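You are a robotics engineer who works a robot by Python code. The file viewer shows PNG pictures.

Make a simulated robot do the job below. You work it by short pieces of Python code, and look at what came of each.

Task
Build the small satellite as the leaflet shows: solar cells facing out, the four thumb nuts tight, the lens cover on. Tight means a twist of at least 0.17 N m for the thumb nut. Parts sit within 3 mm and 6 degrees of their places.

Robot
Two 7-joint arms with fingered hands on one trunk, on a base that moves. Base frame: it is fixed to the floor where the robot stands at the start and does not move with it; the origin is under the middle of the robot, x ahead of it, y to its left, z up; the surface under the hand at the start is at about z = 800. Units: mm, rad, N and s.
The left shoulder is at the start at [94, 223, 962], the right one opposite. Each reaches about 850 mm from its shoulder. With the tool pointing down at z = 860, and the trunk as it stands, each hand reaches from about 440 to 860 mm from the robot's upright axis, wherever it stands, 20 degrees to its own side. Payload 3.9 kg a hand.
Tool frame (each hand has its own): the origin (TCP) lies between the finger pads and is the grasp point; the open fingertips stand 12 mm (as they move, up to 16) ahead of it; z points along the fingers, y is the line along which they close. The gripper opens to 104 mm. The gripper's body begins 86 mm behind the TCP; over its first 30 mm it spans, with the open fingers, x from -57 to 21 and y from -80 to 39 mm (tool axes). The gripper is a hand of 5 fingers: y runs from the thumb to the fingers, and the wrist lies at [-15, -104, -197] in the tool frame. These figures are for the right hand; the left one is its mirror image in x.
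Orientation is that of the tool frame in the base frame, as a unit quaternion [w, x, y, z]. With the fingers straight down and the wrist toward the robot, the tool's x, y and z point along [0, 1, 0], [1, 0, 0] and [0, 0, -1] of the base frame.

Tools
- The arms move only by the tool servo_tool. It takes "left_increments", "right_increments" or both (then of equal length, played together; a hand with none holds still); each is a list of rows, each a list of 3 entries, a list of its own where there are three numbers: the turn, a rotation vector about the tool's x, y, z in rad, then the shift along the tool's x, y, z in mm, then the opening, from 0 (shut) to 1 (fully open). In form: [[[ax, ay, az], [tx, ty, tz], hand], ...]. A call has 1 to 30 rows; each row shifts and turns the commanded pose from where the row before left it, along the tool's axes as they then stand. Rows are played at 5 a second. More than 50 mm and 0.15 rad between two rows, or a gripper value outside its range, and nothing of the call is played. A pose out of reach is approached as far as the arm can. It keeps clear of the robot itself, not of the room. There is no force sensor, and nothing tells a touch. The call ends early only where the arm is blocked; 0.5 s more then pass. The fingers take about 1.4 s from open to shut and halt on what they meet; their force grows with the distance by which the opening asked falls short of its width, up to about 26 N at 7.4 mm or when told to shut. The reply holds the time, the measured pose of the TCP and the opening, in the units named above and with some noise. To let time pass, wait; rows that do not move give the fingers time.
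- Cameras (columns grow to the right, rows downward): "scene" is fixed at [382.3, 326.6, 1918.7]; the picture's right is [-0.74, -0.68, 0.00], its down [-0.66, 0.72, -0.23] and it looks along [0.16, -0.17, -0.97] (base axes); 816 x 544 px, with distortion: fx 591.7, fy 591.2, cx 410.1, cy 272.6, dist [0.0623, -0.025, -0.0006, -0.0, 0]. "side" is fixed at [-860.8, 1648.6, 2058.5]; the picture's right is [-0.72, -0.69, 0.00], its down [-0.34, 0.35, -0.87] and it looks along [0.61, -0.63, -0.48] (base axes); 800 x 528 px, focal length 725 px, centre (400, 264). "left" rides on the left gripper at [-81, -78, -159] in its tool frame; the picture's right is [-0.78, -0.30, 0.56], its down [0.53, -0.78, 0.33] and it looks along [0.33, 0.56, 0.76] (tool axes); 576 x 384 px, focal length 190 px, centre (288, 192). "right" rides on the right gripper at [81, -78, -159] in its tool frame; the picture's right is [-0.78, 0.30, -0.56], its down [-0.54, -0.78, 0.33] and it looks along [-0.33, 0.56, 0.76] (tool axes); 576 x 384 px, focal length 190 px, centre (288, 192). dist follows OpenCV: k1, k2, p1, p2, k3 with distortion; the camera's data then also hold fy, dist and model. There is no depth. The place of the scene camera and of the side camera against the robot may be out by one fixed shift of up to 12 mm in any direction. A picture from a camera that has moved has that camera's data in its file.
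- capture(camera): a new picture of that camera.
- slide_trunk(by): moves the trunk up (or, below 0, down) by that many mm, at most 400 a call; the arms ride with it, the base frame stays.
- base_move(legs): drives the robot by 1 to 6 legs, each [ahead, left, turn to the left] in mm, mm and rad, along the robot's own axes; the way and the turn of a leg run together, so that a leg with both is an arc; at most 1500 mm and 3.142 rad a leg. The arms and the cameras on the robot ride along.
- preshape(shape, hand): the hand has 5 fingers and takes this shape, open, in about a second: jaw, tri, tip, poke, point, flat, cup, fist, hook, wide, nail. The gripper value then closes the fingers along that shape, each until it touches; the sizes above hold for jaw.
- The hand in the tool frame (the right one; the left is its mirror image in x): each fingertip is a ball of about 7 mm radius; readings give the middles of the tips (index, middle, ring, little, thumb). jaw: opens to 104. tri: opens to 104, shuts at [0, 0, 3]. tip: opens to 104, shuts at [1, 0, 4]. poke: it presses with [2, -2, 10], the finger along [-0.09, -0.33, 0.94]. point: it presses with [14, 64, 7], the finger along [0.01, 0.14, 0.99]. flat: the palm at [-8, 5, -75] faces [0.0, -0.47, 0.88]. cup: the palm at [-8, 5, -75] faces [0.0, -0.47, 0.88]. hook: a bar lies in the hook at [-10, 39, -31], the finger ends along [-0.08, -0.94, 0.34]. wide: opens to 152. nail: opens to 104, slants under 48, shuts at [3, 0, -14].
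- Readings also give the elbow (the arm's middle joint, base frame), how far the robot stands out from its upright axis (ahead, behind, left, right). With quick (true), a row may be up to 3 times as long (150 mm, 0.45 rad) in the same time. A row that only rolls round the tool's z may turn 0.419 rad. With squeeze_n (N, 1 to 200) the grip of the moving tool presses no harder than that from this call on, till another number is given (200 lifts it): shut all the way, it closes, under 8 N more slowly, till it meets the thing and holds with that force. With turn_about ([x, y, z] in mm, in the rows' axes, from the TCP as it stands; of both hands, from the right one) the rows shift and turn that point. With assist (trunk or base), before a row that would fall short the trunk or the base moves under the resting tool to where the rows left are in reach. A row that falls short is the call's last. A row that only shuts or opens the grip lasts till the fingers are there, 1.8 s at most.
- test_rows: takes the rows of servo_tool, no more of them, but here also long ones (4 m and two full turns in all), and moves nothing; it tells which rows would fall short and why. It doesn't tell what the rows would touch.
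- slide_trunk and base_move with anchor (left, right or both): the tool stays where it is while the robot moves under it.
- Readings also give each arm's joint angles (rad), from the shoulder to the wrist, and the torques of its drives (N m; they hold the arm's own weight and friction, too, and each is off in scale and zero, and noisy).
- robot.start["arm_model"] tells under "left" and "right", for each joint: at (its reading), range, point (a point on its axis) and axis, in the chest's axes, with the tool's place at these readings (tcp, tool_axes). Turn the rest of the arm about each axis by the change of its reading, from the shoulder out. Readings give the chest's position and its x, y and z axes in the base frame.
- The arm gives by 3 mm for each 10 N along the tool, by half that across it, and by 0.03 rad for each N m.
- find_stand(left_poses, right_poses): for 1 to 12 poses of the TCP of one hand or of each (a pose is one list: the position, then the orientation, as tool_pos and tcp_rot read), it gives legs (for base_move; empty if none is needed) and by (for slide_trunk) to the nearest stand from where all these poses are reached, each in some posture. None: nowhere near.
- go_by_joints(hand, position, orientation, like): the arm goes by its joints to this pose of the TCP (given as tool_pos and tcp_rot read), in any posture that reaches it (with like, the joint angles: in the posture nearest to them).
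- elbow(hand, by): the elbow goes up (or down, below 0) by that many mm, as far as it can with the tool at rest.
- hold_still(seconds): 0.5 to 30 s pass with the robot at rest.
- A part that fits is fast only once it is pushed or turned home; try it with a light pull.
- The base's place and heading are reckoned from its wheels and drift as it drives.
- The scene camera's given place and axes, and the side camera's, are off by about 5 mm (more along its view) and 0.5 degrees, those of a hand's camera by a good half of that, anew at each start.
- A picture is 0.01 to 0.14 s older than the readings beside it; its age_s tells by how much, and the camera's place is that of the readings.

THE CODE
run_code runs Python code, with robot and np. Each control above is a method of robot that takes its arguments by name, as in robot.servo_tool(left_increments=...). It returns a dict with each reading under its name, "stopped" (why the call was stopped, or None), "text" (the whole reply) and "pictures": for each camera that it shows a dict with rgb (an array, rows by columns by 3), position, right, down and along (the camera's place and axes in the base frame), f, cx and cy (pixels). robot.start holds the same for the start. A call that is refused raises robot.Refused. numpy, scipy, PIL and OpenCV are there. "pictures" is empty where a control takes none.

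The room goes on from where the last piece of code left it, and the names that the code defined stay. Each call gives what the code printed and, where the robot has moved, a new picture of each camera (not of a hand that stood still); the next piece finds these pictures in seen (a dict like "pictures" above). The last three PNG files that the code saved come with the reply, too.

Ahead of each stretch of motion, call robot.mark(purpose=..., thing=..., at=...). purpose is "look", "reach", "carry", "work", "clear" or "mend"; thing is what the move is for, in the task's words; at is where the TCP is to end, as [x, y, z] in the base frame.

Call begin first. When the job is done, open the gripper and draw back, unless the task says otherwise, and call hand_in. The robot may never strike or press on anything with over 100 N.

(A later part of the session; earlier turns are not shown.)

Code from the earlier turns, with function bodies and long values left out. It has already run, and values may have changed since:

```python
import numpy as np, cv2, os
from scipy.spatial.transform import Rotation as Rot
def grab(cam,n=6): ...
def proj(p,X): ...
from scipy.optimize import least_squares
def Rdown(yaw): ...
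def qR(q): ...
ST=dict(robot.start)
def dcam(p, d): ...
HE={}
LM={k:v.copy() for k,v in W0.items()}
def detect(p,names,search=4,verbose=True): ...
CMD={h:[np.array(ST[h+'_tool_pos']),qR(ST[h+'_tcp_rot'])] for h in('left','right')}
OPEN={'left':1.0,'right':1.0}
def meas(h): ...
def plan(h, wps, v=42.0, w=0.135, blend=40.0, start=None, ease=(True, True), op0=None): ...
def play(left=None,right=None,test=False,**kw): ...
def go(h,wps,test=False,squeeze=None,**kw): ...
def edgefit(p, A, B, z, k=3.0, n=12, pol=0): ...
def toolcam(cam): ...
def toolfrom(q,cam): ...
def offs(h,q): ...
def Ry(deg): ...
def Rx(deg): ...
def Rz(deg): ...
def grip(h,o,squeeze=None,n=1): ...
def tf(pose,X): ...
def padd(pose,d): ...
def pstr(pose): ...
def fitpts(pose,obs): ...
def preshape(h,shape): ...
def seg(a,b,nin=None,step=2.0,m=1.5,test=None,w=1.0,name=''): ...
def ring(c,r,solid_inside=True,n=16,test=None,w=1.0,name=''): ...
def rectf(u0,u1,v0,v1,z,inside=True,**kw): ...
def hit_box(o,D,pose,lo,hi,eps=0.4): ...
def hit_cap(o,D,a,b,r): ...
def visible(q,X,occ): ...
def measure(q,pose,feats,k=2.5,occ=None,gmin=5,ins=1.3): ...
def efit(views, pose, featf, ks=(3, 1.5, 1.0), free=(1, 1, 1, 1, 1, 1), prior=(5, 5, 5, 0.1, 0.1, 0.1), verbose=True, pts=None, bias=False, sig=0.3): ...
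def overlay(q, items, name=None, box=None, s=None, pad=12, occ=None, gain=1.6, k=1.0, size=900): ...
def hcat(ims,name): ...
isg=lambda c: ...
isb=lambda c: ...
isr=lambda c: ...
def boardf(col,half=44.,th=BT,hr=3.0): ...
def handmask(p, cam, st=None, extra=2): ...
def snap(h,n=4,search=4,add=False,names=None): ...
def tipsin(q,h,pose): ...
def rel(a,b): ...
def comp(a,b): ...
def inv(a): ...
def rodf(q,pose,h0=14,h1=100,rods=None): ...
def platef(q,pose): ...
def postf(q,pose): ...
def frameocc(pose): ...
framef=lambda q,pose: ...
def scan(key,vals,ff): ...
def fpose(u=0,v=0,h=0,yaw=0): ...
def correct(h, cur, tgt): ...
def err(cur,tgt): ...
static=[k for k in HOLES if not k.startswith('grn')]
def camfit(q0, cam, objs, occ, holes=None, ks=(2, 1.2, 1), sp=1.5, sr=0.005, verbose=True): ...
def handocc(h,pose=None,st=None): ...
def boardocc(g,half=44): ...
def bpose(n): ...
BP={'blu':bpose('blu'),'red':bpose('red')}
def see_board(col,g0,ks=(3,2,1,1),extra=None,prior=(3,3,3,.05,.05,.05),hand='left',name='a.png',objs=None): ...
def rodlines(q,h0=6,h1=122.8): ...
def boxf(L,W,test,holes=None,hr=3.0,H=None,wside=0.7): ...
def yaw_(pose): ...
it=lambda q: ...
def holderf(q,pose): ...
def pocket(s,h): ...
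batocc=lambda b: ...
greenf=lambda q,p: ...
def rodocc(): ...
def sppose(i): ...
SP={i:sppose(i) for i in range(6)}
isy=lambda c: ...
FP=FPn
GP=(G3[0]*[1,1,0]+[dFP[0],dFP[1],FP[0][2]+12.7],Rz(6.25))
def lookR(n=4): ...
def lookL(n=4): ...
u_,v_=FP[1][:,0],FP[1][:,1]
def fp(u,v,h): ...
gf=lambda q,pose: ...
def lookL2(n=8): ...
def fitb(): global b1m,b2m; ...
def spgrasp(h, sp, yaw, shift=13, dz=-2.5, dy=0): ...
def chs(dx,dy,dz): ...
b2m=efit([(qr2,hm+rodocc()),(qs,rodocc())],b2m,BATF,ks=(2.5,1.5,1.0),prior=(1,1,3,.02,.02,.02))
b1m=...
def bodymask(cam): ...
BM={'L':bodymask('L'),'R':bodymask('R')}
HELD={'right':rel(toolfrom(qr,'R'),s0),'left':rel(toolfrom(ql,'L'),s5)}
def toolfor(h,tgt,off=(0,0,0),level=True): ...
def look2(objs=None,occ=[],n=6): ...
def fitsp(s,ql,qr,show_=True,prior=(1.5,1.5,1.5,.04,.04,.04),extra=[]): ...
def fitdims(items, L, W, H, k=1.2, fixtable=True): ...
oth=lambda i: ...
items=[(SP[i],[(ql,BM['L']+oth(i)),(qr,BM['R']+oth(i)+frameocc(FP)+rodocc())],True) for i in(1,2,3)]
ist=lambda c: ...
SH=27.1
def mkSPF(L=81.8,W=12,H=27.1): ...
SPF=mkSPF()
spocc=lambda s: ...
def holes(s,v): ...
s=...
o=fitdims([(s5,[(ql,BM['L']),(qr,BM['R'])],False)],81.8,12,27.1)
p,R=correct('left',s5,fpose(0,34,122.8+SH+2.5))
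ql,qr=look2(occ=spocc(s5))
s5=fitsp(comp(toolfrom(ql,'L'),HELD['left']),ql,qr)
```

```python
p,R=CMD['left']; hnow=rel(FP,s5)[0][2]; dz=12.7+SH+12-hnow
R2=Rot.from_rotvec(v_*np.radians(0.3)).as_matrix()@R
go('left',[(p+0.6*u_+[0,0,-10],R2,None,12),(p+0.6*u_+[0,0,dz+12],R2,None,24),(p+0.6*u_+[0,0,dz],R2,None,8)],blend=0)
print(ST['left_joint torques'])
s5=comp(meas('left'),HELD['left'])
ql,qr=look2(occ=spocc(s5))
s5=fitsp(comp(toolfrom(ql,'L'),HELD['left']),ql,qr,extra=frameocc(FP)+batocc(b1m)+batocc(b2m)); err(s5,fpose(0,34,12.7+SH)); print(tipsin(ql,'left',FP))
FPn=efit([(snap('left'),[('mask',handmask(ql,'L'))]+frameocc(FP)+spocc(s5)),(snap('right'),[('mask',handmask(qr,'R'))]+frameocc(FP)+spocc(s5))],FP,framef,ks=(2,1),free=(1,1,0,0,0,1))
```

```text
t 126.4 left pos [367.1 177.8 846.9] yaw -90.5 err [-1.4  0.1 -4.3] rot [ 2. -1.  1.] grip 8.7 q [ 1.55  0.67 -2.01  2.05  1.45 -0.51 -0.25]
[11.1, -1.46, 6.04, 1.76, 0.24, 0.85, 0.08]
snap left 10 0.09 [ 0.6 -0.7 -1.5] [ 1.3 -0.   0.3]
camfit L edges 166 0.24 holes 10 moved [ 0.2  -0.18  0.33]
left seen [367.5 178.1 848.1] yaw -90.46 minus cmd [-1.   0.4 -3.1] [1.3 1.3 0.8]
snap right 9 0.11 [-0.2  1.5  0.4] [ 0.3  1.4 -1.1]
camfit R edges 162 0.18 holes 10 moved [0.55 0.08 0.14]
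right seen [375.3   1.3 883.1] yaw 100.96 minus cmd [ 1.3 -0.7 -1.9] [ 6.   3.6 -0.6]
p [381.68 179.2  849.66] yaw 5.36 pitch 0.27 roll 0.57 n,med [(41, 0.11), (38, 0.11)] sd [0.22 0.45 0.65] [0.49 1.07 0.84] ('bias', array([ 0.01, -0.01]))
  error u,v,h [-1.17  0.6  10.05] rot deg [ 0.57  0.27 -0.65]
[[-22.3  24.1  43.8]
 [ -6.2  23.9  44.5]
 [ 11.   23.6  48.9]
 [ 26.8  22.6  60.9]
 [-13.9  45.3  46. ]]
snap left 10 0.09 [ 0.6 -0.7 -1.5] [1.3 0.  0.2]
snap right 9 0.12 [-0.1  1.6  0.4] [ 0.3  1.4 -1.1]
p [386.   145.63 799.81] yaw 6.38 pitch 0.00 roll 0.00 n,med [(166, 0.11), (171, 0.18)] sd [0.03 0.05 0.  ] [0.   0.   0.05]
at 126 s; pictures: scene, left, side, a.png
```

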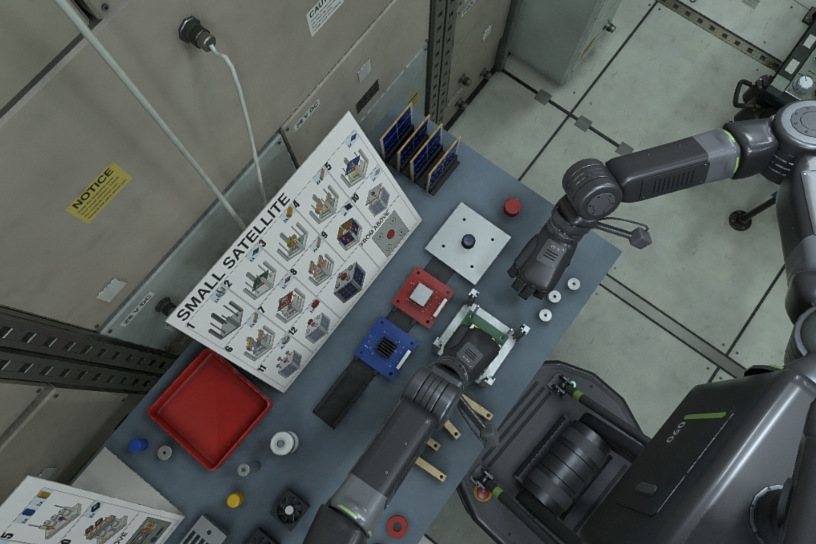

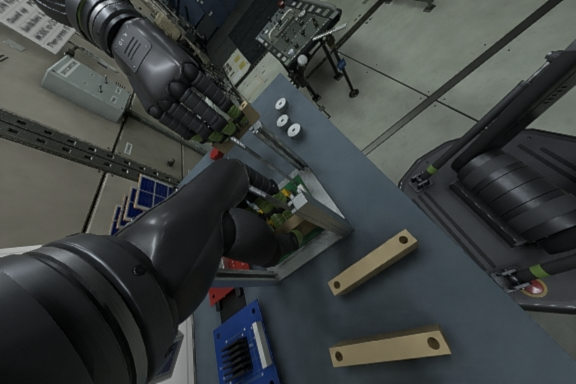

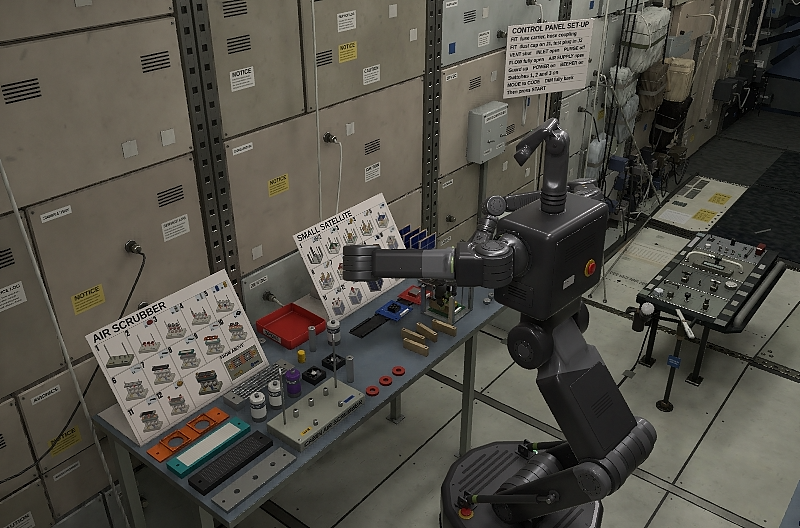

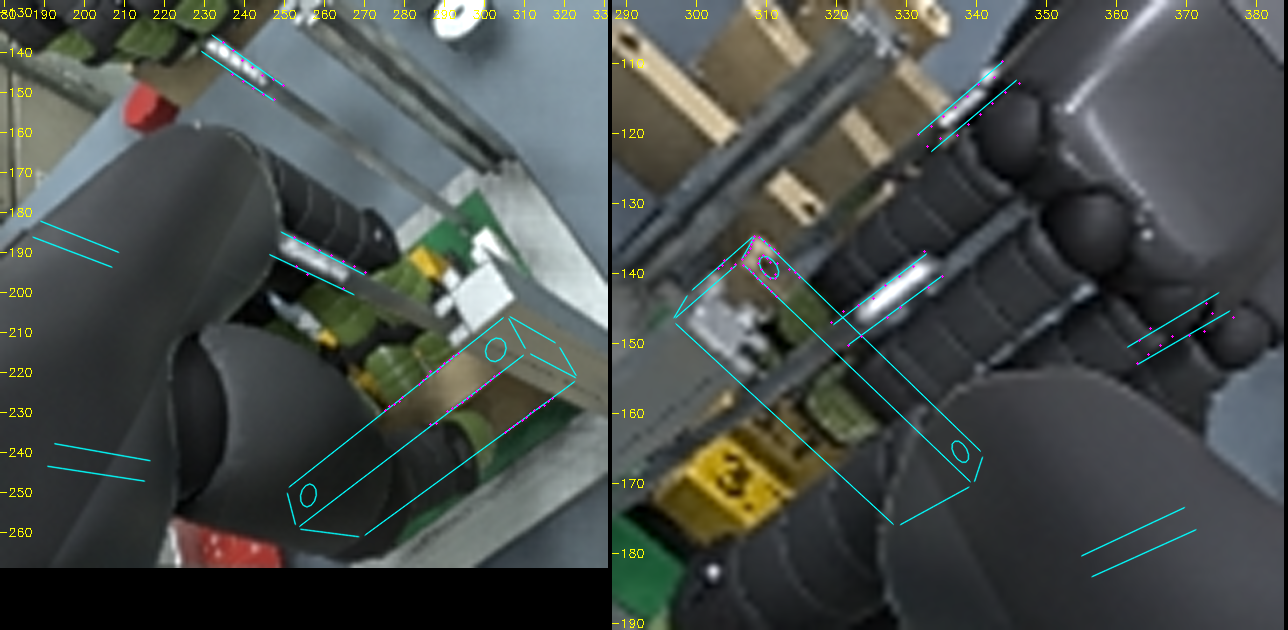

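```python
robot.mark(purpose='clear',thing='spacer',at=[float(x) for x in CMD['left'][0]])
grip('left',0.19,200)
ql,qr=look2(occ=spocc(s5))
s5=fitsp(fpose(0,34,12.7+SH),ql,qr,extra=frameocc(FP)+batocc(b1m)+batocc(b2m),prior=(.5,.5,3,.01,.01,.01)); err(s5,fpose(0,34,12.7+SH))
s0=comp(toolfrom(qr,'R'),HELD['right'])
s0=efit([(ql,BM['L']+frameocc(FP)+rodocc()),(qr,BM['R'])],s0,SPF,ks=(2.5,1.5,1,1),prior=(1.5,1.5,1.5,.04,.04,.04),bias=True)
HELD['right']=rel(toolfrom(qr,'R'),s0); print(HELD)
hcat([overlay(q,[(s0,SPF(q,s0))],None,k=1,occ=o,pad=8,size=600) for q,o in((ql,BM['L']),(qr,BM['R']))],'b.png')
print({k:pstr(v) for k,v in BP.items()})
```

```text
t 127.7 left pos [367.  178.  850.1] yaw -90.5 err [-1.5  0.3 -1.1] rot [ 2. -1.  1.] grip 19.9 q [ 1.55  0.67 -2.01  2.05  1.45 -0.51 -0.25]
[[-5.6, 16.8, 4.0], [11.5, 15.4, 3.5], [27.4, 17.4, -0.1], [43.4, 18.8, -11.8], [-0.4, -17.1, 3.4]]
snap left 10 0.09 [ 0.4 -0.1 -0.3] [ 1.4 -1.   0.6]
camfit L edges 158 0.29 holes 10 moved [ 0.17 -0.16  0.26]
left seen [366.9 177.7 850.3] yaw -90.46 minus cmd [-1.7 -0.  -1. ] [0.9 1.4 0.7]
snap right 10 0.2 [0.7 1.7 0.3] [-0.2  2.8 -1.1]
camfit R edges 160 0.18 holes 10 moved [0.53 0.03 0.17]
right seen [375.3   1.2 885.8] yaw 100.96 minus cmd [ 1.3 -0.8  0.8] [ 6.6  2.5 -0.7]
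p [382.88 179.36 840.37] yaw 5.86 pitch -0.23 roll 0.42 n,med [(32, 0.09), (28, 0.13)] sd [0.24 0.23 0.32] [0.39 0.49 0.45] ('bias', array([0.05, 0.01]))
  error u,v,h [0.04 0.64 0.75] rot deg [ 0.42 -0.23 -0.15]
p [388.79   3.7  888.97] yaw 9.79 pitch -0.13 roll -0.95 n,med [(129, 0.18), (111, 0.11)] sd [0.09 0.12 0.11] [0.34 0.18 0.24] ('bias', array([ 0.07, -0.05]))
{'right': (array([-13.70256396,  -0.12293887,  -3.21717328]), array([[-0.9997847 , -0.02051485,  0.00311392],
       [-0.02043577,  0.99951263,  0.02359824],
       [-0.00359652,  0.02352952, -0.99971667]])), 'left': (array([13.95721956, -1.84342838, -1.7349312 ]), array([[ 0.99341804, -0.1137147 ,  0.01376832],
       [-0.11409753, -0.99297764,  0.03125947],
       [ 0.01011697, -0.03262465, -0.99941647]]))}
{'blu': 'p [502.45 265.87 808.43] yaw 7.61 pitch 0.00 roll 0.00', 'red': 'p [517.41 148.38 808.34] yaw 8.14 pitch 0.00 roll 0.00'}
at 128 s; pictures: scene, left, side, a.png, b.png
```

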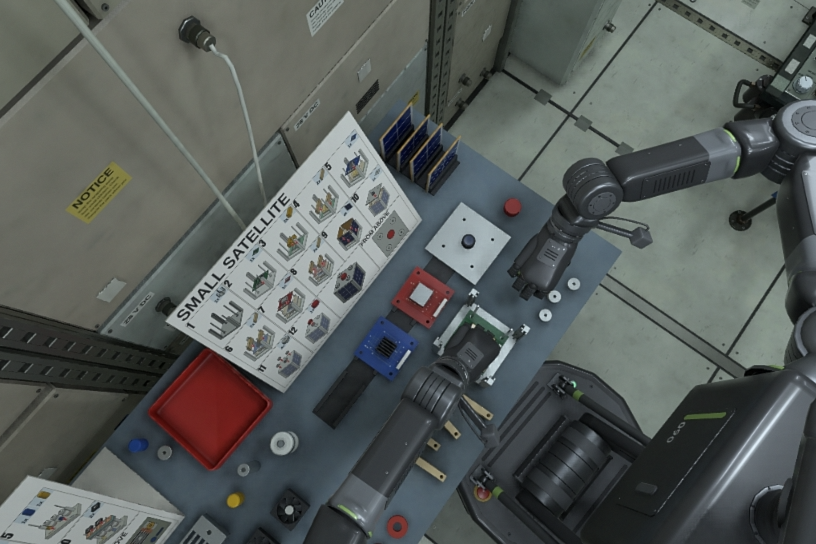

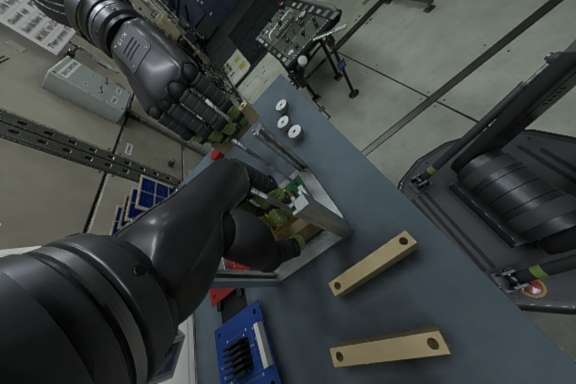

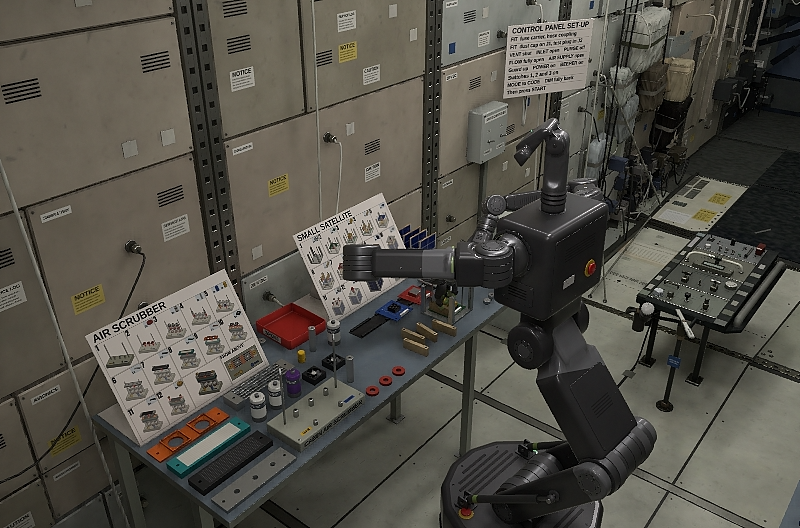

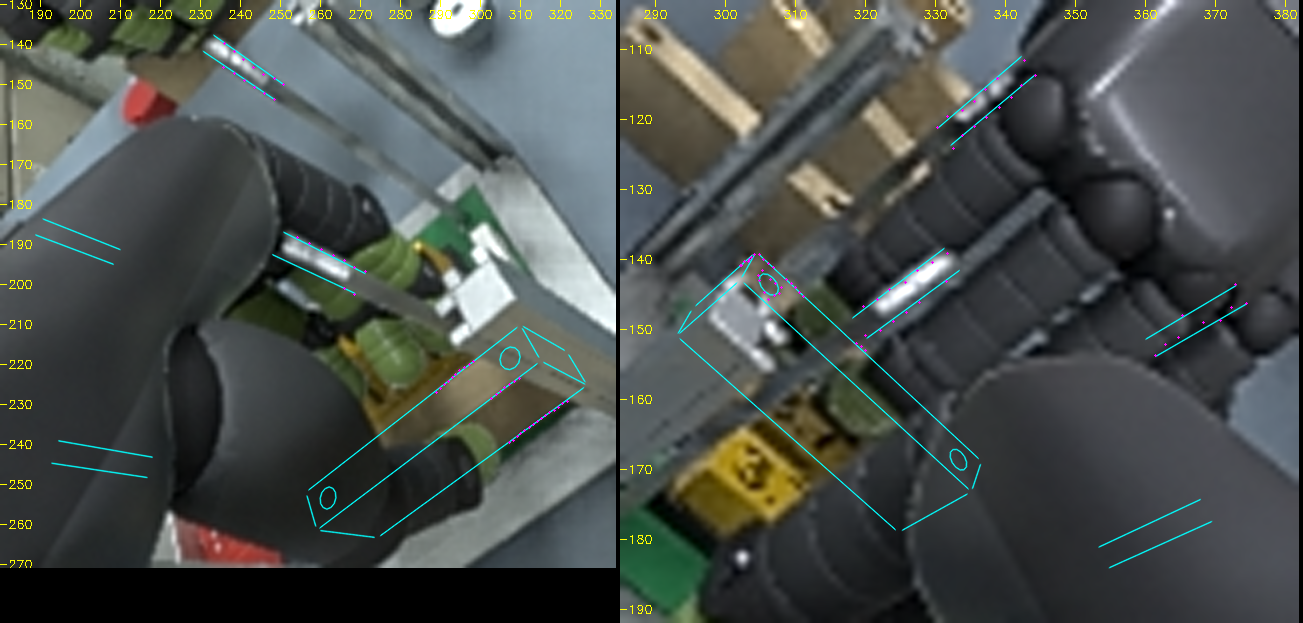

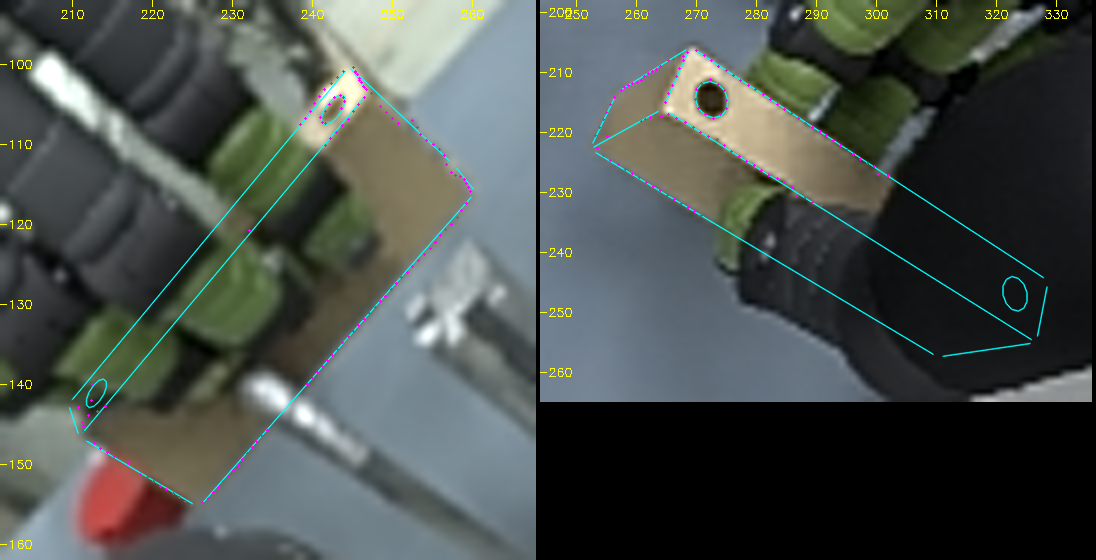

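```python
SPL=[s5]
tR=toolfor('right',fpose(0,-34,122.8+5+SH),(1.3,-0.3,0.6),level=False)
pl=CMD['left'][0]; pr=CMD['right'][0]
yb=yaw_(BP['blu'])-90
hovL=np.array([499,266,915.])
tl=plan('left',[((pl[0],pl[1],955),None,None,30),((470,240,952),Rdown(yb),0.5),(hovL,Rdown(yb),0.8)],blend=[14,25])
trr=plan('right',[((pr[0],pr[1]+6,958),None,None,30),(tR[0]+[0,0,4],tR[1],None,34),(tR[0],tR[1],None,8)],blend=[30,3])
trr=[(*CMD['right'],OPEN['right'])]*2+trr
for a,b in zip(tl+[tl[-1]]*3,trr): print(rel(FP,a[:2])[0].round(0),rel(FP,b[:2])[0].round(0))
print(len(tl),len(trr))
play(left=tl,right=trr,test=True)
```

```text
[-14.  35.  61.] [ -27. -141.   85.]
[-14.  35.  88.] [ -27. -141.   85.]
[-14.  35. 117.] [ -27. -140.   94.]
[-14.  35. 146.] [ -27. -138.  117.]
[ 17.  49. 154.] [ -27. -134.  142.]
[ 53.  67. 153.] [ -24. -112.  157.]
[ 90.  85. 149.] [-21. -83. 157.]
[107.  96. 136.] [-17. -54. 156.]
[120. 105. 121.] [-15. -34. 153.]
[125. 109. 115.] [-15. -34. 151.]
10 10
10 rows; every row is in reach
left fingertips at the last pose, as now bent (base frame): [[495.0, 248.0, 909.0], [511.0, 251.0, 909.0], [528.0, 252.0, 913.0], [544.0, 252.0, 925.0], [496.0, 282.0, 910.0]]
right fingertips at the last pose, as now bent (base frame): [[368.0, 119.0, 947.0], [384.0, 122.0, 949.0], [401.0, 123.0, 951.0], [417.0, 124.0, 963.0], [377.0, 98.0, 947.0]]
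at 128 s; pictures: scene, side
```

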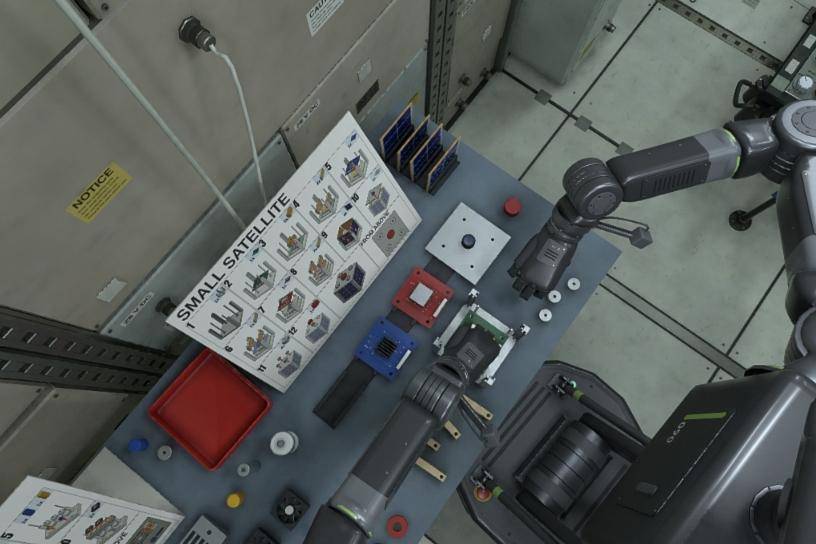

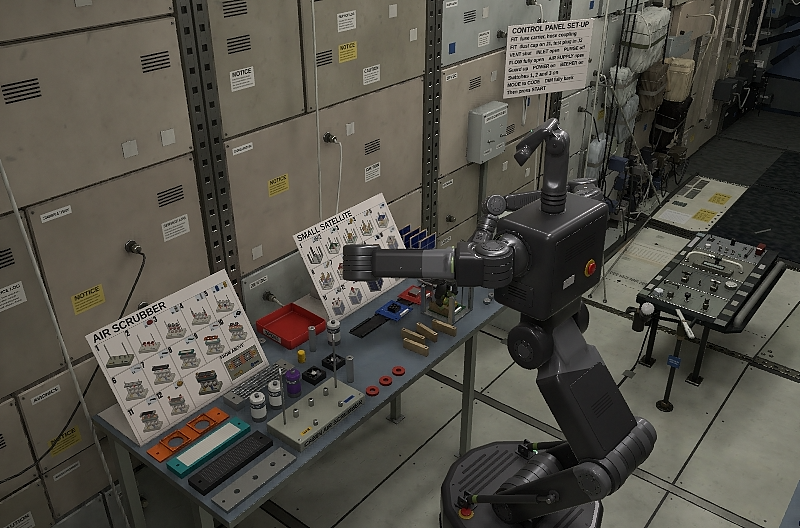

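```python
robot.mark(purpose='carry',thing='spacer',at=[float(x) for x in fp(-14,-34,48)])
play(left=tl,right=trr)
preshape('left','nail')
s0=comp(meas('right'),HELD['right'])
def refitF(ql,qr,occ=[],verbose=True):
    global FP,GP
    F0=FP
    vs=[(q,[('mask',handmask(q,c))]+frameocc(FP)+occ) for q,c in((ql,'L'),(qr,'R')) if q is not None]
    return efit(vs,FP,framef,ks=(2,1,1),free=(1,1,0,0,0,1))
ql0=snap('left',6); qr0=snap('right',6); print(pstr(FP)); FPn=refitF(ql0,qr0,spocc(s0)+spocc(s5))
qs=dcam(grab('scene',6),HE['S'])
ql,qr=look2(occ=spocc(s0)+spocc(s5))
s0=fitsp(comp(toolfrom(qr,'R'),HELD['right']),ql,qr); holes(s0,-34)
```

```text
t 131.1 left pos [498.3 266.3 912.5] yaw -82.5 err [-0.7  0.3 -2.5] rot [-0.  2. -3.] grip 82.9 q [ 1.62  0.79 -1.83  1.7   1.99 -0.8  -0.75]
t 131.1 right pos [376.9 109.4 951. ] yaw 97.2 err [ 1.8 -0.5  0.1] rot [3. 2. 1.] grip 9.1 q [ 1.29  0.74 -1.33  2.07  1.66 -1.09 -0.45]
nail 97.9 [[-0.4, 57.8, 1.8], [7.9, -2.7, -44.1], [25.6, -8.1, -51.0], [35.7, -8.7, -56.8], [0.0, -59.3, 1.8]]
snap left 19 0.12 [ 1.8 -0.6 -1.5] [ 2.  -1.3  0.4]
snap right 13 0.09 [0.2 1.9 0.1] [-0.7  1.8 -0. ]
p [386.46 144.9  799.81] yaw 6.01 pitch 0.00 roll 0.00
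p [386.04 145.52 799.81] yaw 6.31 pitch 0.00 roll 0.00 n,med [(318, 0.18), (227, 0.17)] sd [0.03 0.04 0.  ] [0.   0.   0.04] 
snap left 18 0.11 [ 1.7 -0.5 -1.4] [ 2.7 -0.8  0.1]
camfit L edges 313 0.28 holes 16 moved [ 0.65 -0.37  0.4 ]
left seen [499.2 266.3 912.9] yaw -82.42 minus cmd [ 0.2  0.3 -2.1] [-0.6  3.8 -0.6]
snap right 12 0.08 [0.4 1.9 0.1] [-0.5  1.2  0.4]
camfit R edges 228 0.22 holes 13 moved [ 0.53 -0.59 -0.22]
right seen [378.3 109.8 950.8] yaw 97.30 minus cmd [ 3.2 -0.  -0.1] [3.7 3.8 2.2]
p [392.37 110.8  953.64] yaw 4.39 pitch -0.45 roll 0.32 n,med [(103, 0.11), (101, 0.09)] sd [0.06 0.11 0.09] [0.33 0.15 0.2 ] ('bias', array([-0.06, -0.04]))
 bottom holes minus rod tips [[2.54, 0.57, 3.65], [2.51, -1.36, 4.19]]  top [[2.32, 0.42], [2.29, -1.5]]
at 137 s; pictures: scene, right, left, side, a.png
```

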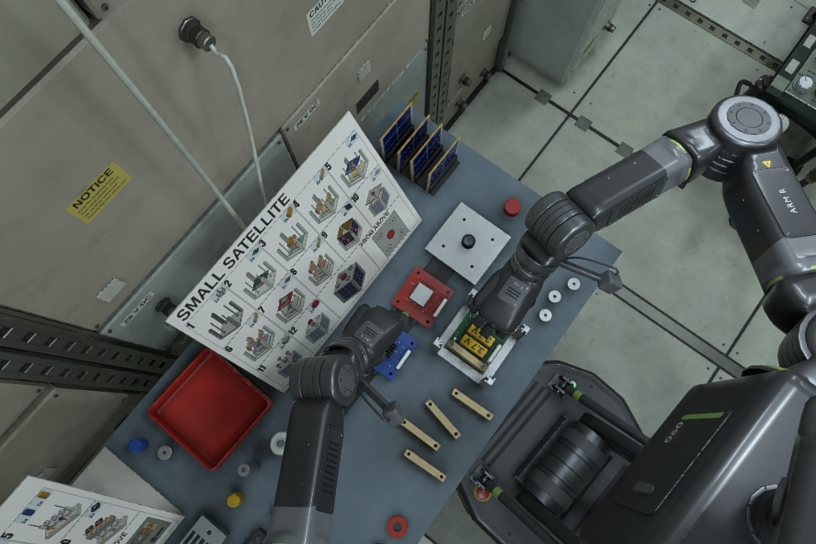

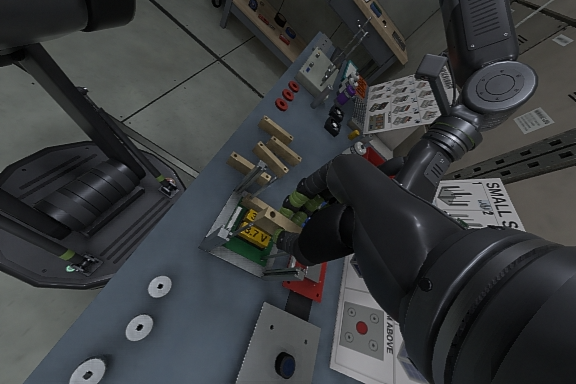

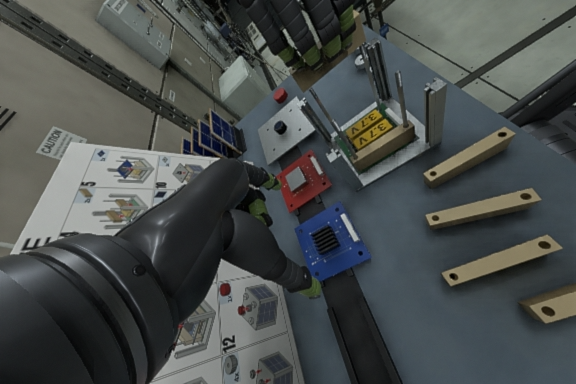

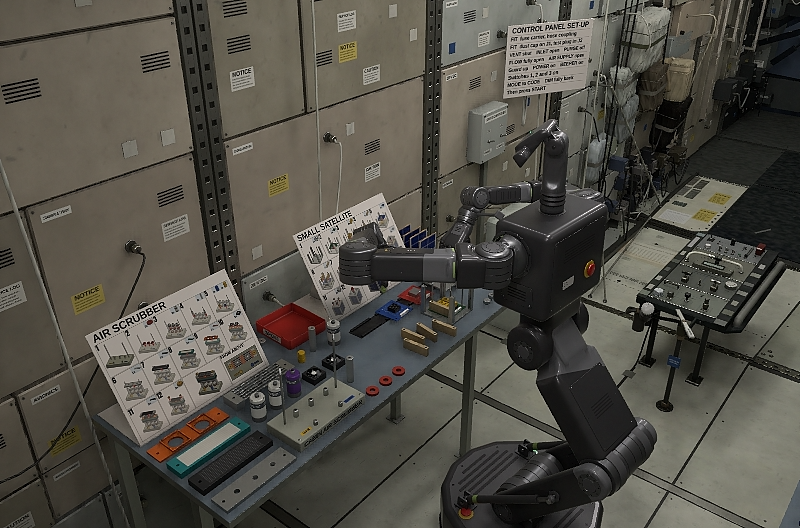

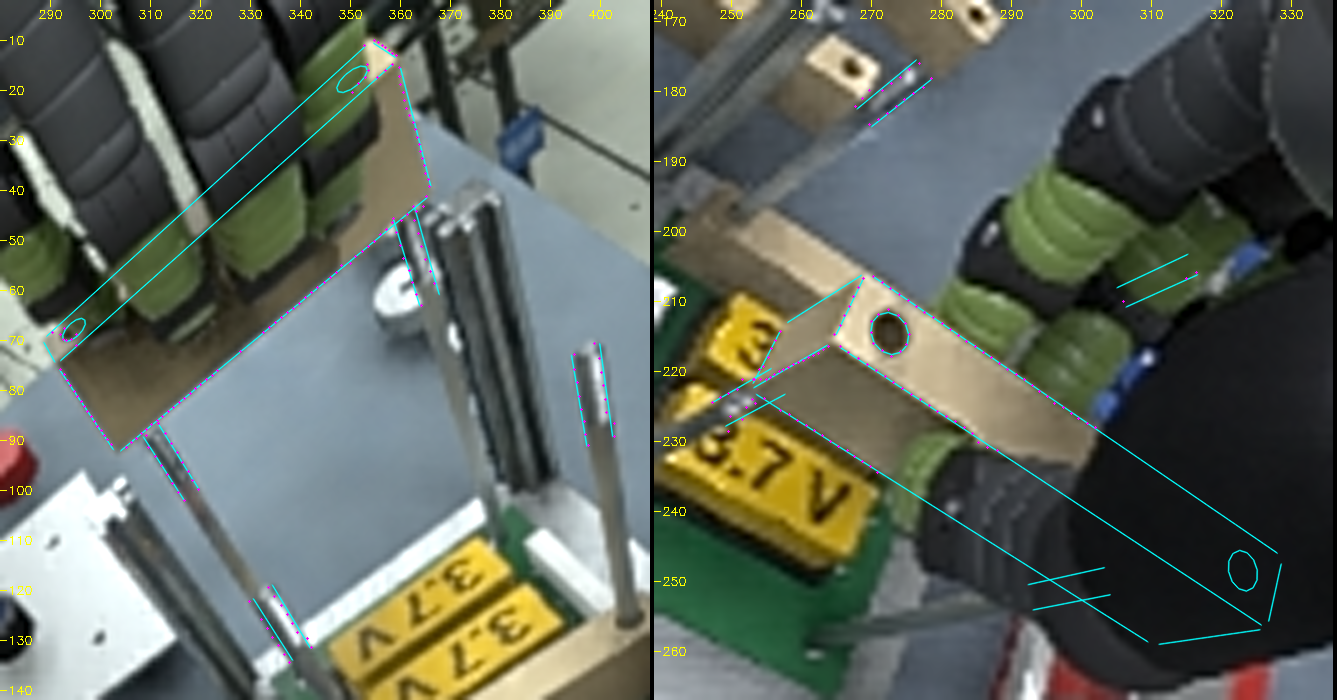

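```python
def setF(Fn):
    global FP,GP,b1m,b2m,u_,v_,SPL
    D=lambda x:comp(Fn,rel(FP,x))
    GP,b1m,b2m=D(GP),D(b1m),D(b2m); SPL=[D(x) for x in SPL]; FP=Fn; u_,v_=FP[1][:,0],FP[1][:,1]
setF(FPn)
ql,qr=look2(occ=spocc(s0)+spocc(s5))
s0=fitsp(s0,ql,qr,show_=False); holes(s0,-34)
HELD['right']=rel(toolfrom(qr,'R'),s0)
p,R=correct('right',s0,fpose(0,-34,122.8+SH+2))
go('right',[(p,R,None,3),(p-[0,0,7],R,None,3)],blend=0.5)
print(ST['right_joint torques'])
ql,qr=look2(occ=spocc(s0)+spocc(s5))
s0=fitsp(comp(toolfrom(qr,'R'),HELD['right']),ql,qr); holes(s0,-34); print(rel(comp(toolfrom(qr,'R'),HELD['right']),s0)[0])
```

```text
snap left 18 0.1 [ 1.7 -0.5 -1.4] [ 2.5 -0.8  0.3]
camfit L edges 317 0.15 holes 16 moved [-0.17 -0.47  0.21]
left seen [498.8 266.2 912.9] yaw -82.44 minus cmd [-0.2  0.2 -2.1] [-0.1  0.9 -0.8]
snap right 12 0.08 [0.4 2.  0.1] [-0.5  1.1  0.4]
camfit R edges 229 0.15 holes 13 moved [0.28 0.25 0.2 ]
right seen [378.1 110.4 951.1] yaw 97.31 minus cmd [3.  0.5 0.1] [1.5 3.7 2.4]
p [392.41 111.55 953.49] yaw 5.30 pitch -0.24 roll 0.37 n,med [(106, 0.26), (104, 0.08)] sd [0.07 0.1  0.09] [0.33 0.17 0.2 ] ('bias', array([-0.21, -0.01]))
 bottom holes minus rod tips [[2.72, 0.31, 3.63], [2.71, -0.89, 3.92]]  top [[2.6, 0.14], [2.59, -1.06]]
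t 144.6 right pos [373.9 109.  945.4] yaw 98.3 err [ 1.4 -0.7  3.2] rot [-1. -1.  1.] grip 8.2 q [ 1.28  0.74 -1.34  2.07  1.66 -1.09 -0.47]
[7.85, 1.0, 5.02, 1.11, 0.01, 0.13, -0.07]
snap left 18 0.1 [ 1.7 -0.6 -1.6] [ 2.4 -1.1  0.5]
camfit L edges 319 0.16 holes 16 moved [-0.18 -0.52  0.2 ]
left seen [498.6 266.  913. ] yaw -82.45 minus cmd [-0.4  0.  -2. ] [ 0.2  0.6 -1. ]
snap right 12 0.1 [ 0.5  2.8 -0.9] [-0.6 -1.   0.8]
camfit R edges 214 0.11 holes 12 moved [0.28 0.28 0.23]
right seen [375.1 109.3 945.8] yaw 98.27 minus cmd [ 2.7 -0.5  3.5] [-2.5  0.7  1.5]
p [389.11 110.88 949.61] yaw 8.43 pitch 1.11 roll -0.19 n,med [(112, 0.28), (101, 0.11)] sd [0.08 0.11 0.1 ] [0.38 0.18 0.23] ('bias', array([-0.1 , -0.05]))
 bottom holes minus rod tips [[-1.25, -2.13, 0.56], [-1.31, 0.38, -0.76]]  top [[-0.73, -2.02], [-0.78, 0.49]]
[-0.31215213  0.18921414  1.43659999]
at 147 s; pictures: scene, right, side, a.png
```

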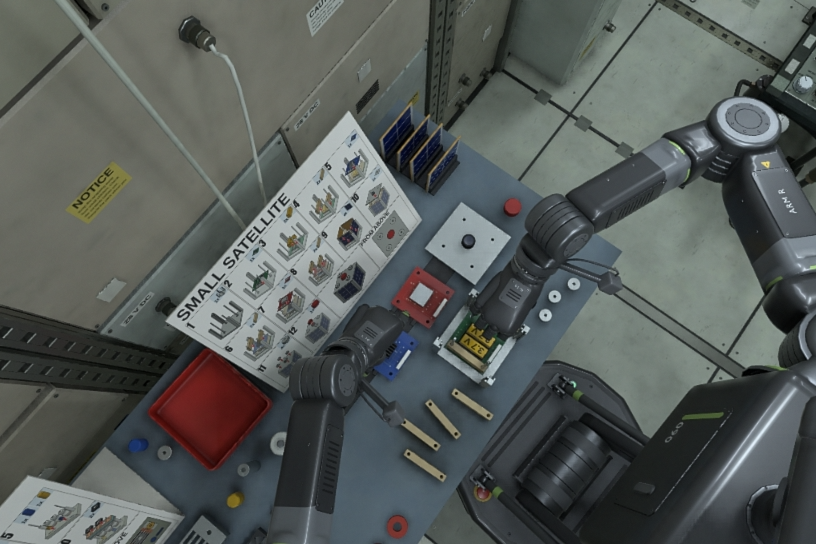

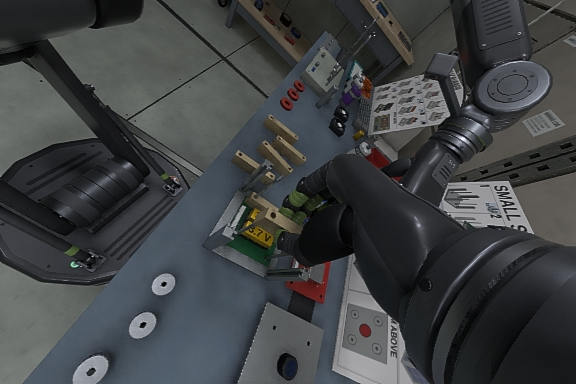

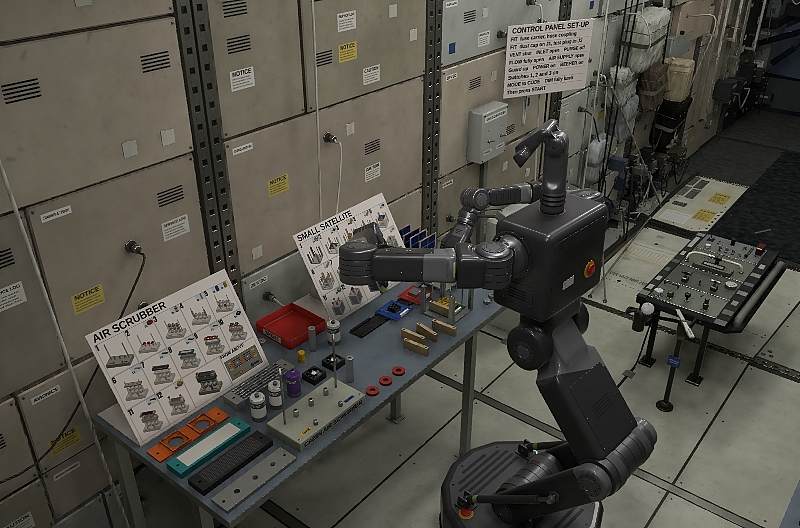

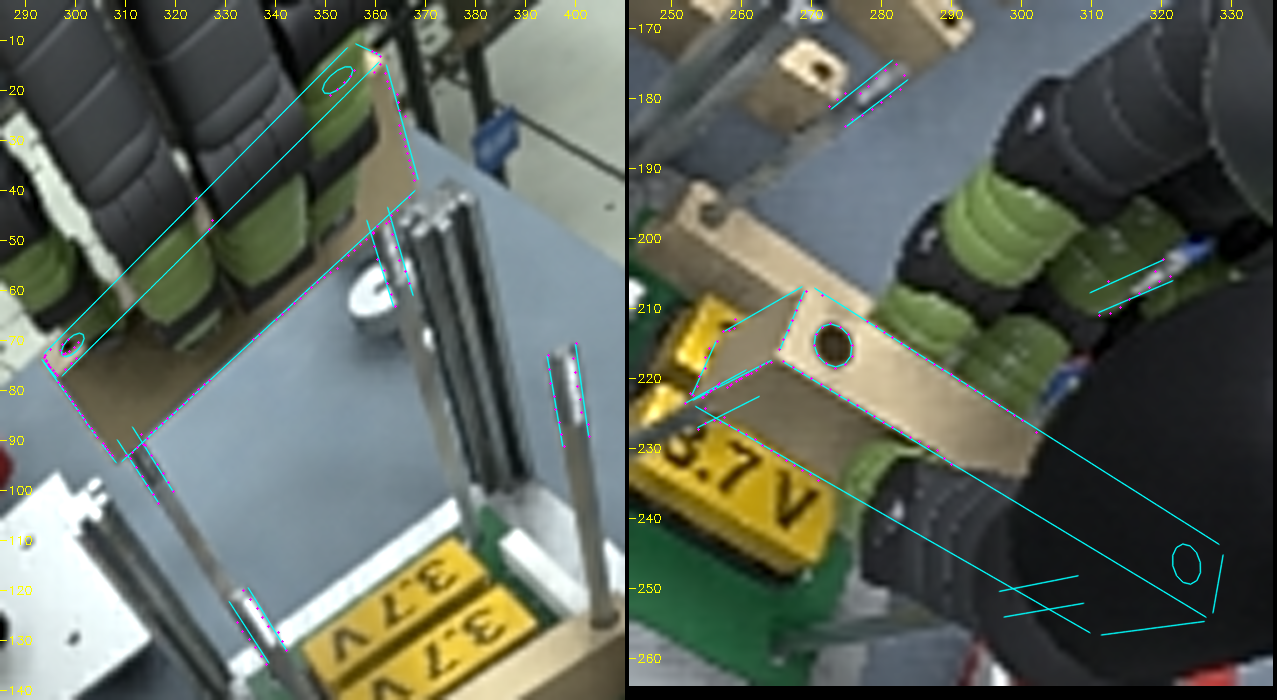

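```python
def jfit(views,pose,featf,objocc,ks=(2,1.5,1,1),prior=(2,2,2,.05,.05,.05),wrod=1.5,focc=[],verbose=True,sp=1.2,sr=.004,pts=None):
    # views: list of (q,occ for the part,occ for the frame); cameras and part are fitted together
    n=len(views); x=np.zeros(6+7*n); prior=np.array(prior,float)
    def pack(m): return [np.array([a[i] for a in m]) for i in range(4)] if m else None
    HO=[]
    for q,_,_ in views:
        o=detect(q,static,2,False); o={k:v for k,v in o.items() if np.linalg.norm(proj(q,LM[k])[0]-np.array(v[:2]))<0.7}
        HO.append((np.array([LM[k] for k in o]).reshape(-1,3),np.array([v[:2] for v in o.values()]).reshape(-1,2)))
    for k in ks:
        ps=padd(pose,x[:6]); M=[]
        for i,(q0,oc,of) in enumerate(views):
            q=dcam(q0,x[6+7*i:12+7*i]); oo=of+frameocc(FP)+objocc(ps)+focc
            M.append((pack(measure(q,ps,featf(q,ps),k,oc)),pack(measure(q,FP,framef(q,FP),min(k,1.2),oo)),pack(measure(q,FP,rodf(q,FP,60,106),min(k,1.2),oo))))
        def f(x):
            ps=padd(pose,x[:6]); r=[x[:6]/prior]
            for i,(q0,_,_) in enumerate(views):
                d=x[6+7*i:13+7*i]; q=dcam(q0,d[:6]); r+=[d[:3]/sp,d[3:6]/sr,d[6:]/0.1]
                for m,P,w,b in((M[i][0],ps,1,d[6]),(M[i][1],FP,.7,0),(M[i][2],FP,wrod*.7,0)):
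                    if m is None: continue
                    e=(((proj(q,tf(P,m[0]))-m[1])*m[2]).sum(1)+b)/0.3; r.append(e/(1+(e/max(k,1))**2)**.4*m[3]*w)
                if len(HO[i][0]): e=((proj(q,HO[i][0])-HO[i][1])/0.2).ravel(); r.append(e/(1+(e/2)**2)**.25)
            for i,X,uv,sg in pts or []: r.append((proj(dcam(views[i][0],x[6+7*i:12+7*i]),tf(ps,X))[0]-uv)/sg)
            return np.concatenate(r)
        s=least_squares(f,x,x_scale='jac'); x=s.x
    ps=padd(pose,x[:6]); Q=[]
    for i,(q0,_,_) in enumerate(views):
        q=dcam(q0,x[6+7*i:12+7*i]); q['st']=q0.get('st'); Q.append(q)
    if verbose:
        sd=np.sqrt(np.diag(np.linalg.inv(s.jac.T@s.jac)))[:6]
        med=[[(len(m[0]),round(float(np.median(np.abs(((proj(q,tf(P,m[0]))-m[1])*m[2]).sum(1)))),2)) if m else None for m,P in((Mi[0],ps),(Mi[1],FP))] for q,Mi in zip(Q,M)]
        print(pstr(ps),med,'sd',sd[:3].round(2),np.degrees(sd[3:]).round(2),'cam',[x[6+7*i:9+7*i].round(1).tolist() for i in range(n)],'bias',x[12::7].round(2))
    return ps,Q
print(list(detect(ql,static,2,False).items())[:2])
def hmk(q,c): return [('mask',handmask(q,c,q.get('st')))]
def jsp(s,ql,qr,v,show_=True,**kw):
    oc=[x for t in SPL for x in spocc(t)]
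    s,(ql,qr)=jfit([(ql,BM['L'],hmk(ql,'L')),(qr,BM['R'],hmk(qr,'R'))],s,SPF,spocc,focc=oc,**kw); holes(s,v)
    if show_: hcat([overlay(q,[(s,SPF(q,s)),(FP,rodf(q,FP,60,122.8,[(34,v),(-34,v)]))],None,k=1,occ=o,pad=8,size=750) for q,o in((ql,BM['L']),(qr,BM['R']))],'a.png')
    return s,ql,qr
ql=snap('left',6); qr=snap('right',6)
s0n,ql,qr=jsp(s0,ql,qr,-34); offs('right',qr)
```

```text
[('top1', array([274.10549846, 149.78334034])), ('top2', array([267.80467124, 129.86295443]))]
snap left 18 0.11 [ 1.7 -0.5 -1.4] [ 2.6 -1.   0.3]
snap right 13 0.09 [ 0.1  2.6 -0.9] [-1.1  0.3  0.1]
p [389.05 110.9  949.64] yaw 8.13 pitch 0.66 roll -0.48 [[(113, 0.23), (319, 0.15)], [(106, 0.08), (214, 0.12)]] sd [0.1  0.16 0.13] [0.37 0.18 0.22] cam [[-0.2, -0.4, 0.0], [0.6, 0.1, 0.1]] bias [-0.04 -0.  ]
 bottom holes minus rod tips [[-1.09, -2.06, 0.31], [-1.13, 0.09, -0.46]]  top [[-0.79, -1.82], [-0.83, 0.33]]
right seen [375.5 109.2 946. ] yaw 98.29 minus cmd [ 3.  -0.5  3.8] [-1.6 -0.1  1.8]
at 151 s; pictures: a.png
```

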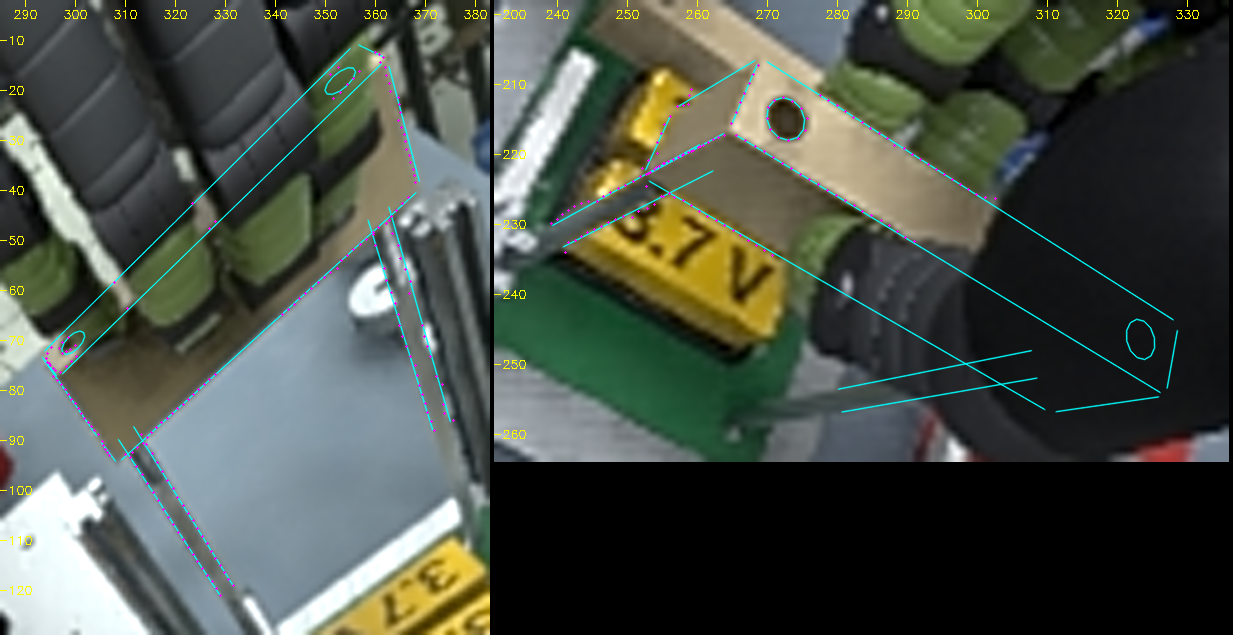

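```python
s0=s0n; HELD['right']=rel(toolfrom(qr,'R'),s0)
tg=fpose(0,-34,122.8+SH+1.5)
p,R=correct('right',s0,tg)
robot.mark(purpose='mend',thing='spacer',at=[float(x) for x in p+[0,0,3.6]])
p0,R0=CMD['right']
go('right',[(p0+[0,0,4.5],R0,None,4),(p+[0,0,3.6],R,None,2)],blend=0)
print(ST['right_joint torques'])
ql=snap('left',6); qr=snap('right',6)
s0,ql,qr=jsp(comp(toolfrom(qr,'R'),HELD['right']),ql,qr,-34); offs('right',qr)
```

```text
t 151.8 right pos [373.7 110.1 947.4] yaw 96.3 err [ 0.5 -1.1  0.2] rot [-6.  0. -1.] grip 9.0 q [ 1.28  0.74 -1.34  2.09  1.62 -1.08 -0.42]
[10.17, 1.88, 9.58, 1.61, 0.28, 0.65, 0.02]
snap left 18 0.09 [ 1.7 -0.6 -1.5] [ 2.5 -0.9  0.5]
snap right 11 0.1 [0.6 1.4 0.1] [-0.9  0.3  1.8]
p [388.23 111.23 951.1 ] yaw 3.63 pitch -1.27 roll 0.63 [[(99, 0.13), (312, 0.17)], [(106, 0.1), (214, 0.14)]] sd [0.1  0.19 0.15] [0.34 0.2  0.23] cam [[-0.3, -0.2, 0.0], [-0.5, -0.1, 0.1]] bias [-0.04 -0.03]
 bottom holes minus rod tips [[-0.93, 1.54, 0.64], [-1.02, -1.64, 2.15]]  top [[-1.54, 1.27], [-1.63, -1.91]]
right seen [375.3 110.4 947.8] yaw 96.20 minus cmd [ 2.  -0.8  0.5] [-1.5 -1.5 -3.1]
at 154 s; pictures: scene, side, a.png
```

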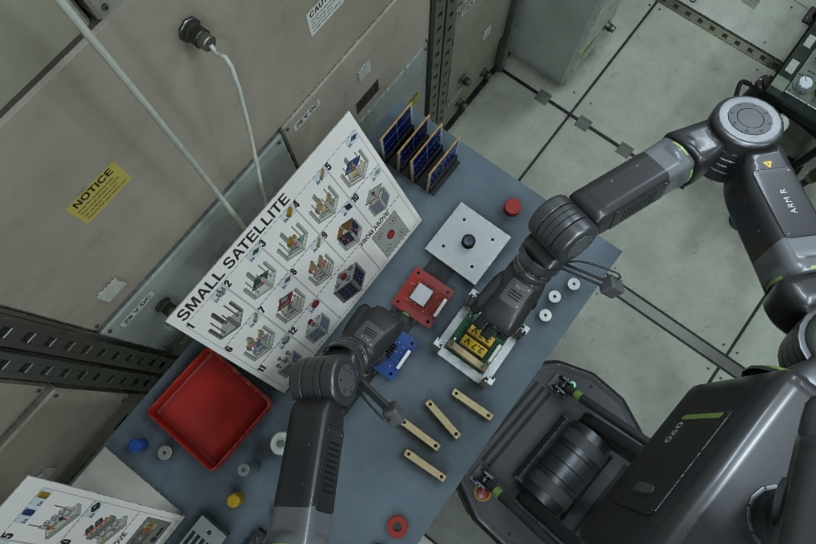

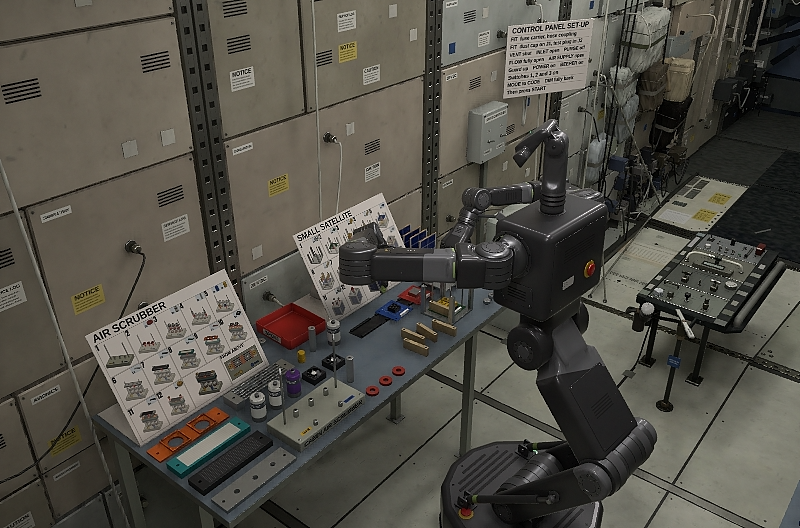

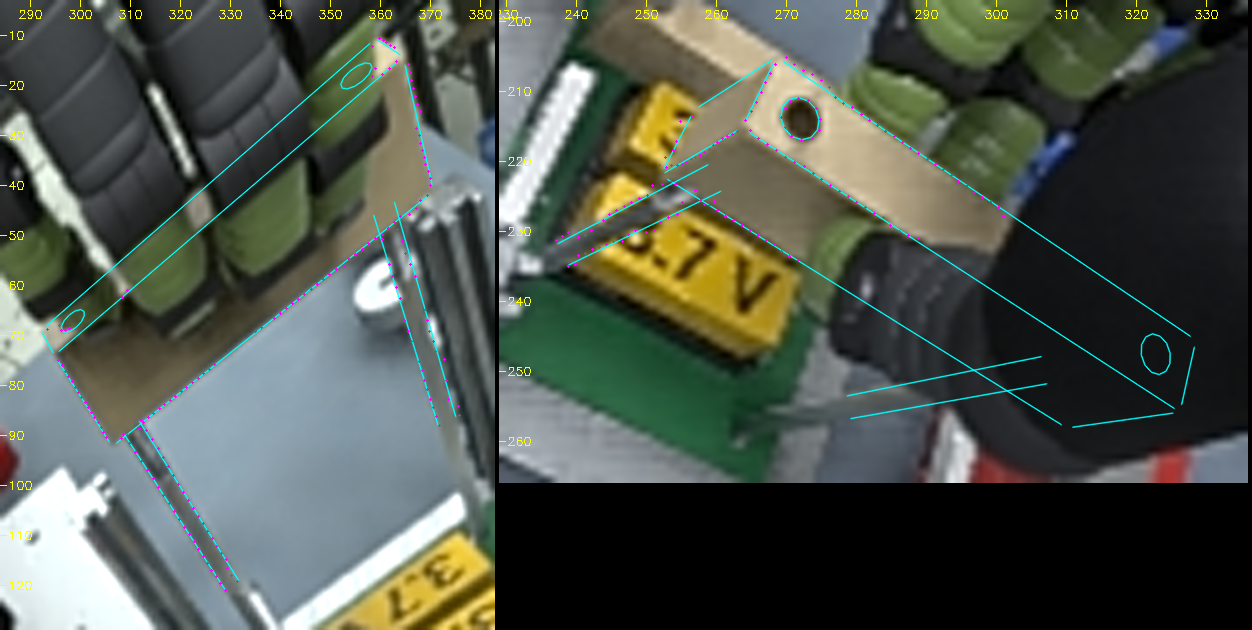

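```python
tq=toolcam('R'); h0=rel(toolfrom(qr,'R'),s0)
for i in range(8):
    r=robot.capture(camera='right'); p=dict(r['pictures']['right']); p['f32']=p['rgb'].astype(np.float32)
    q=dict(qr); q['rgb']=p['rgb']; q['f32']=p['f32']
    s=efit([(q,BM['R'])],s0,SPF,ks=(2,1,1),free=(1,1,0,0,0,1),verbose=False)
    print(r['t'],pstr(s),r['right_grip_width'],r['right_fingertips'][:3],r['right_fingertips'][4], r['left_fingertips'][0],r['left_grip_width'])
```

```text
Traceback (most recent call last):
  File "code103", line 6, in <module>
    print(r['t'],pstr(s),r['right_grip_width'],r['right_fingertips'][:3],r['right_fingertips'][4], r['left_fingertips'][0],r['left_grip_width'])
          ~^^^^^
KeyError: 't'
at 156 s; pictures: none, as the robot has not moved
```

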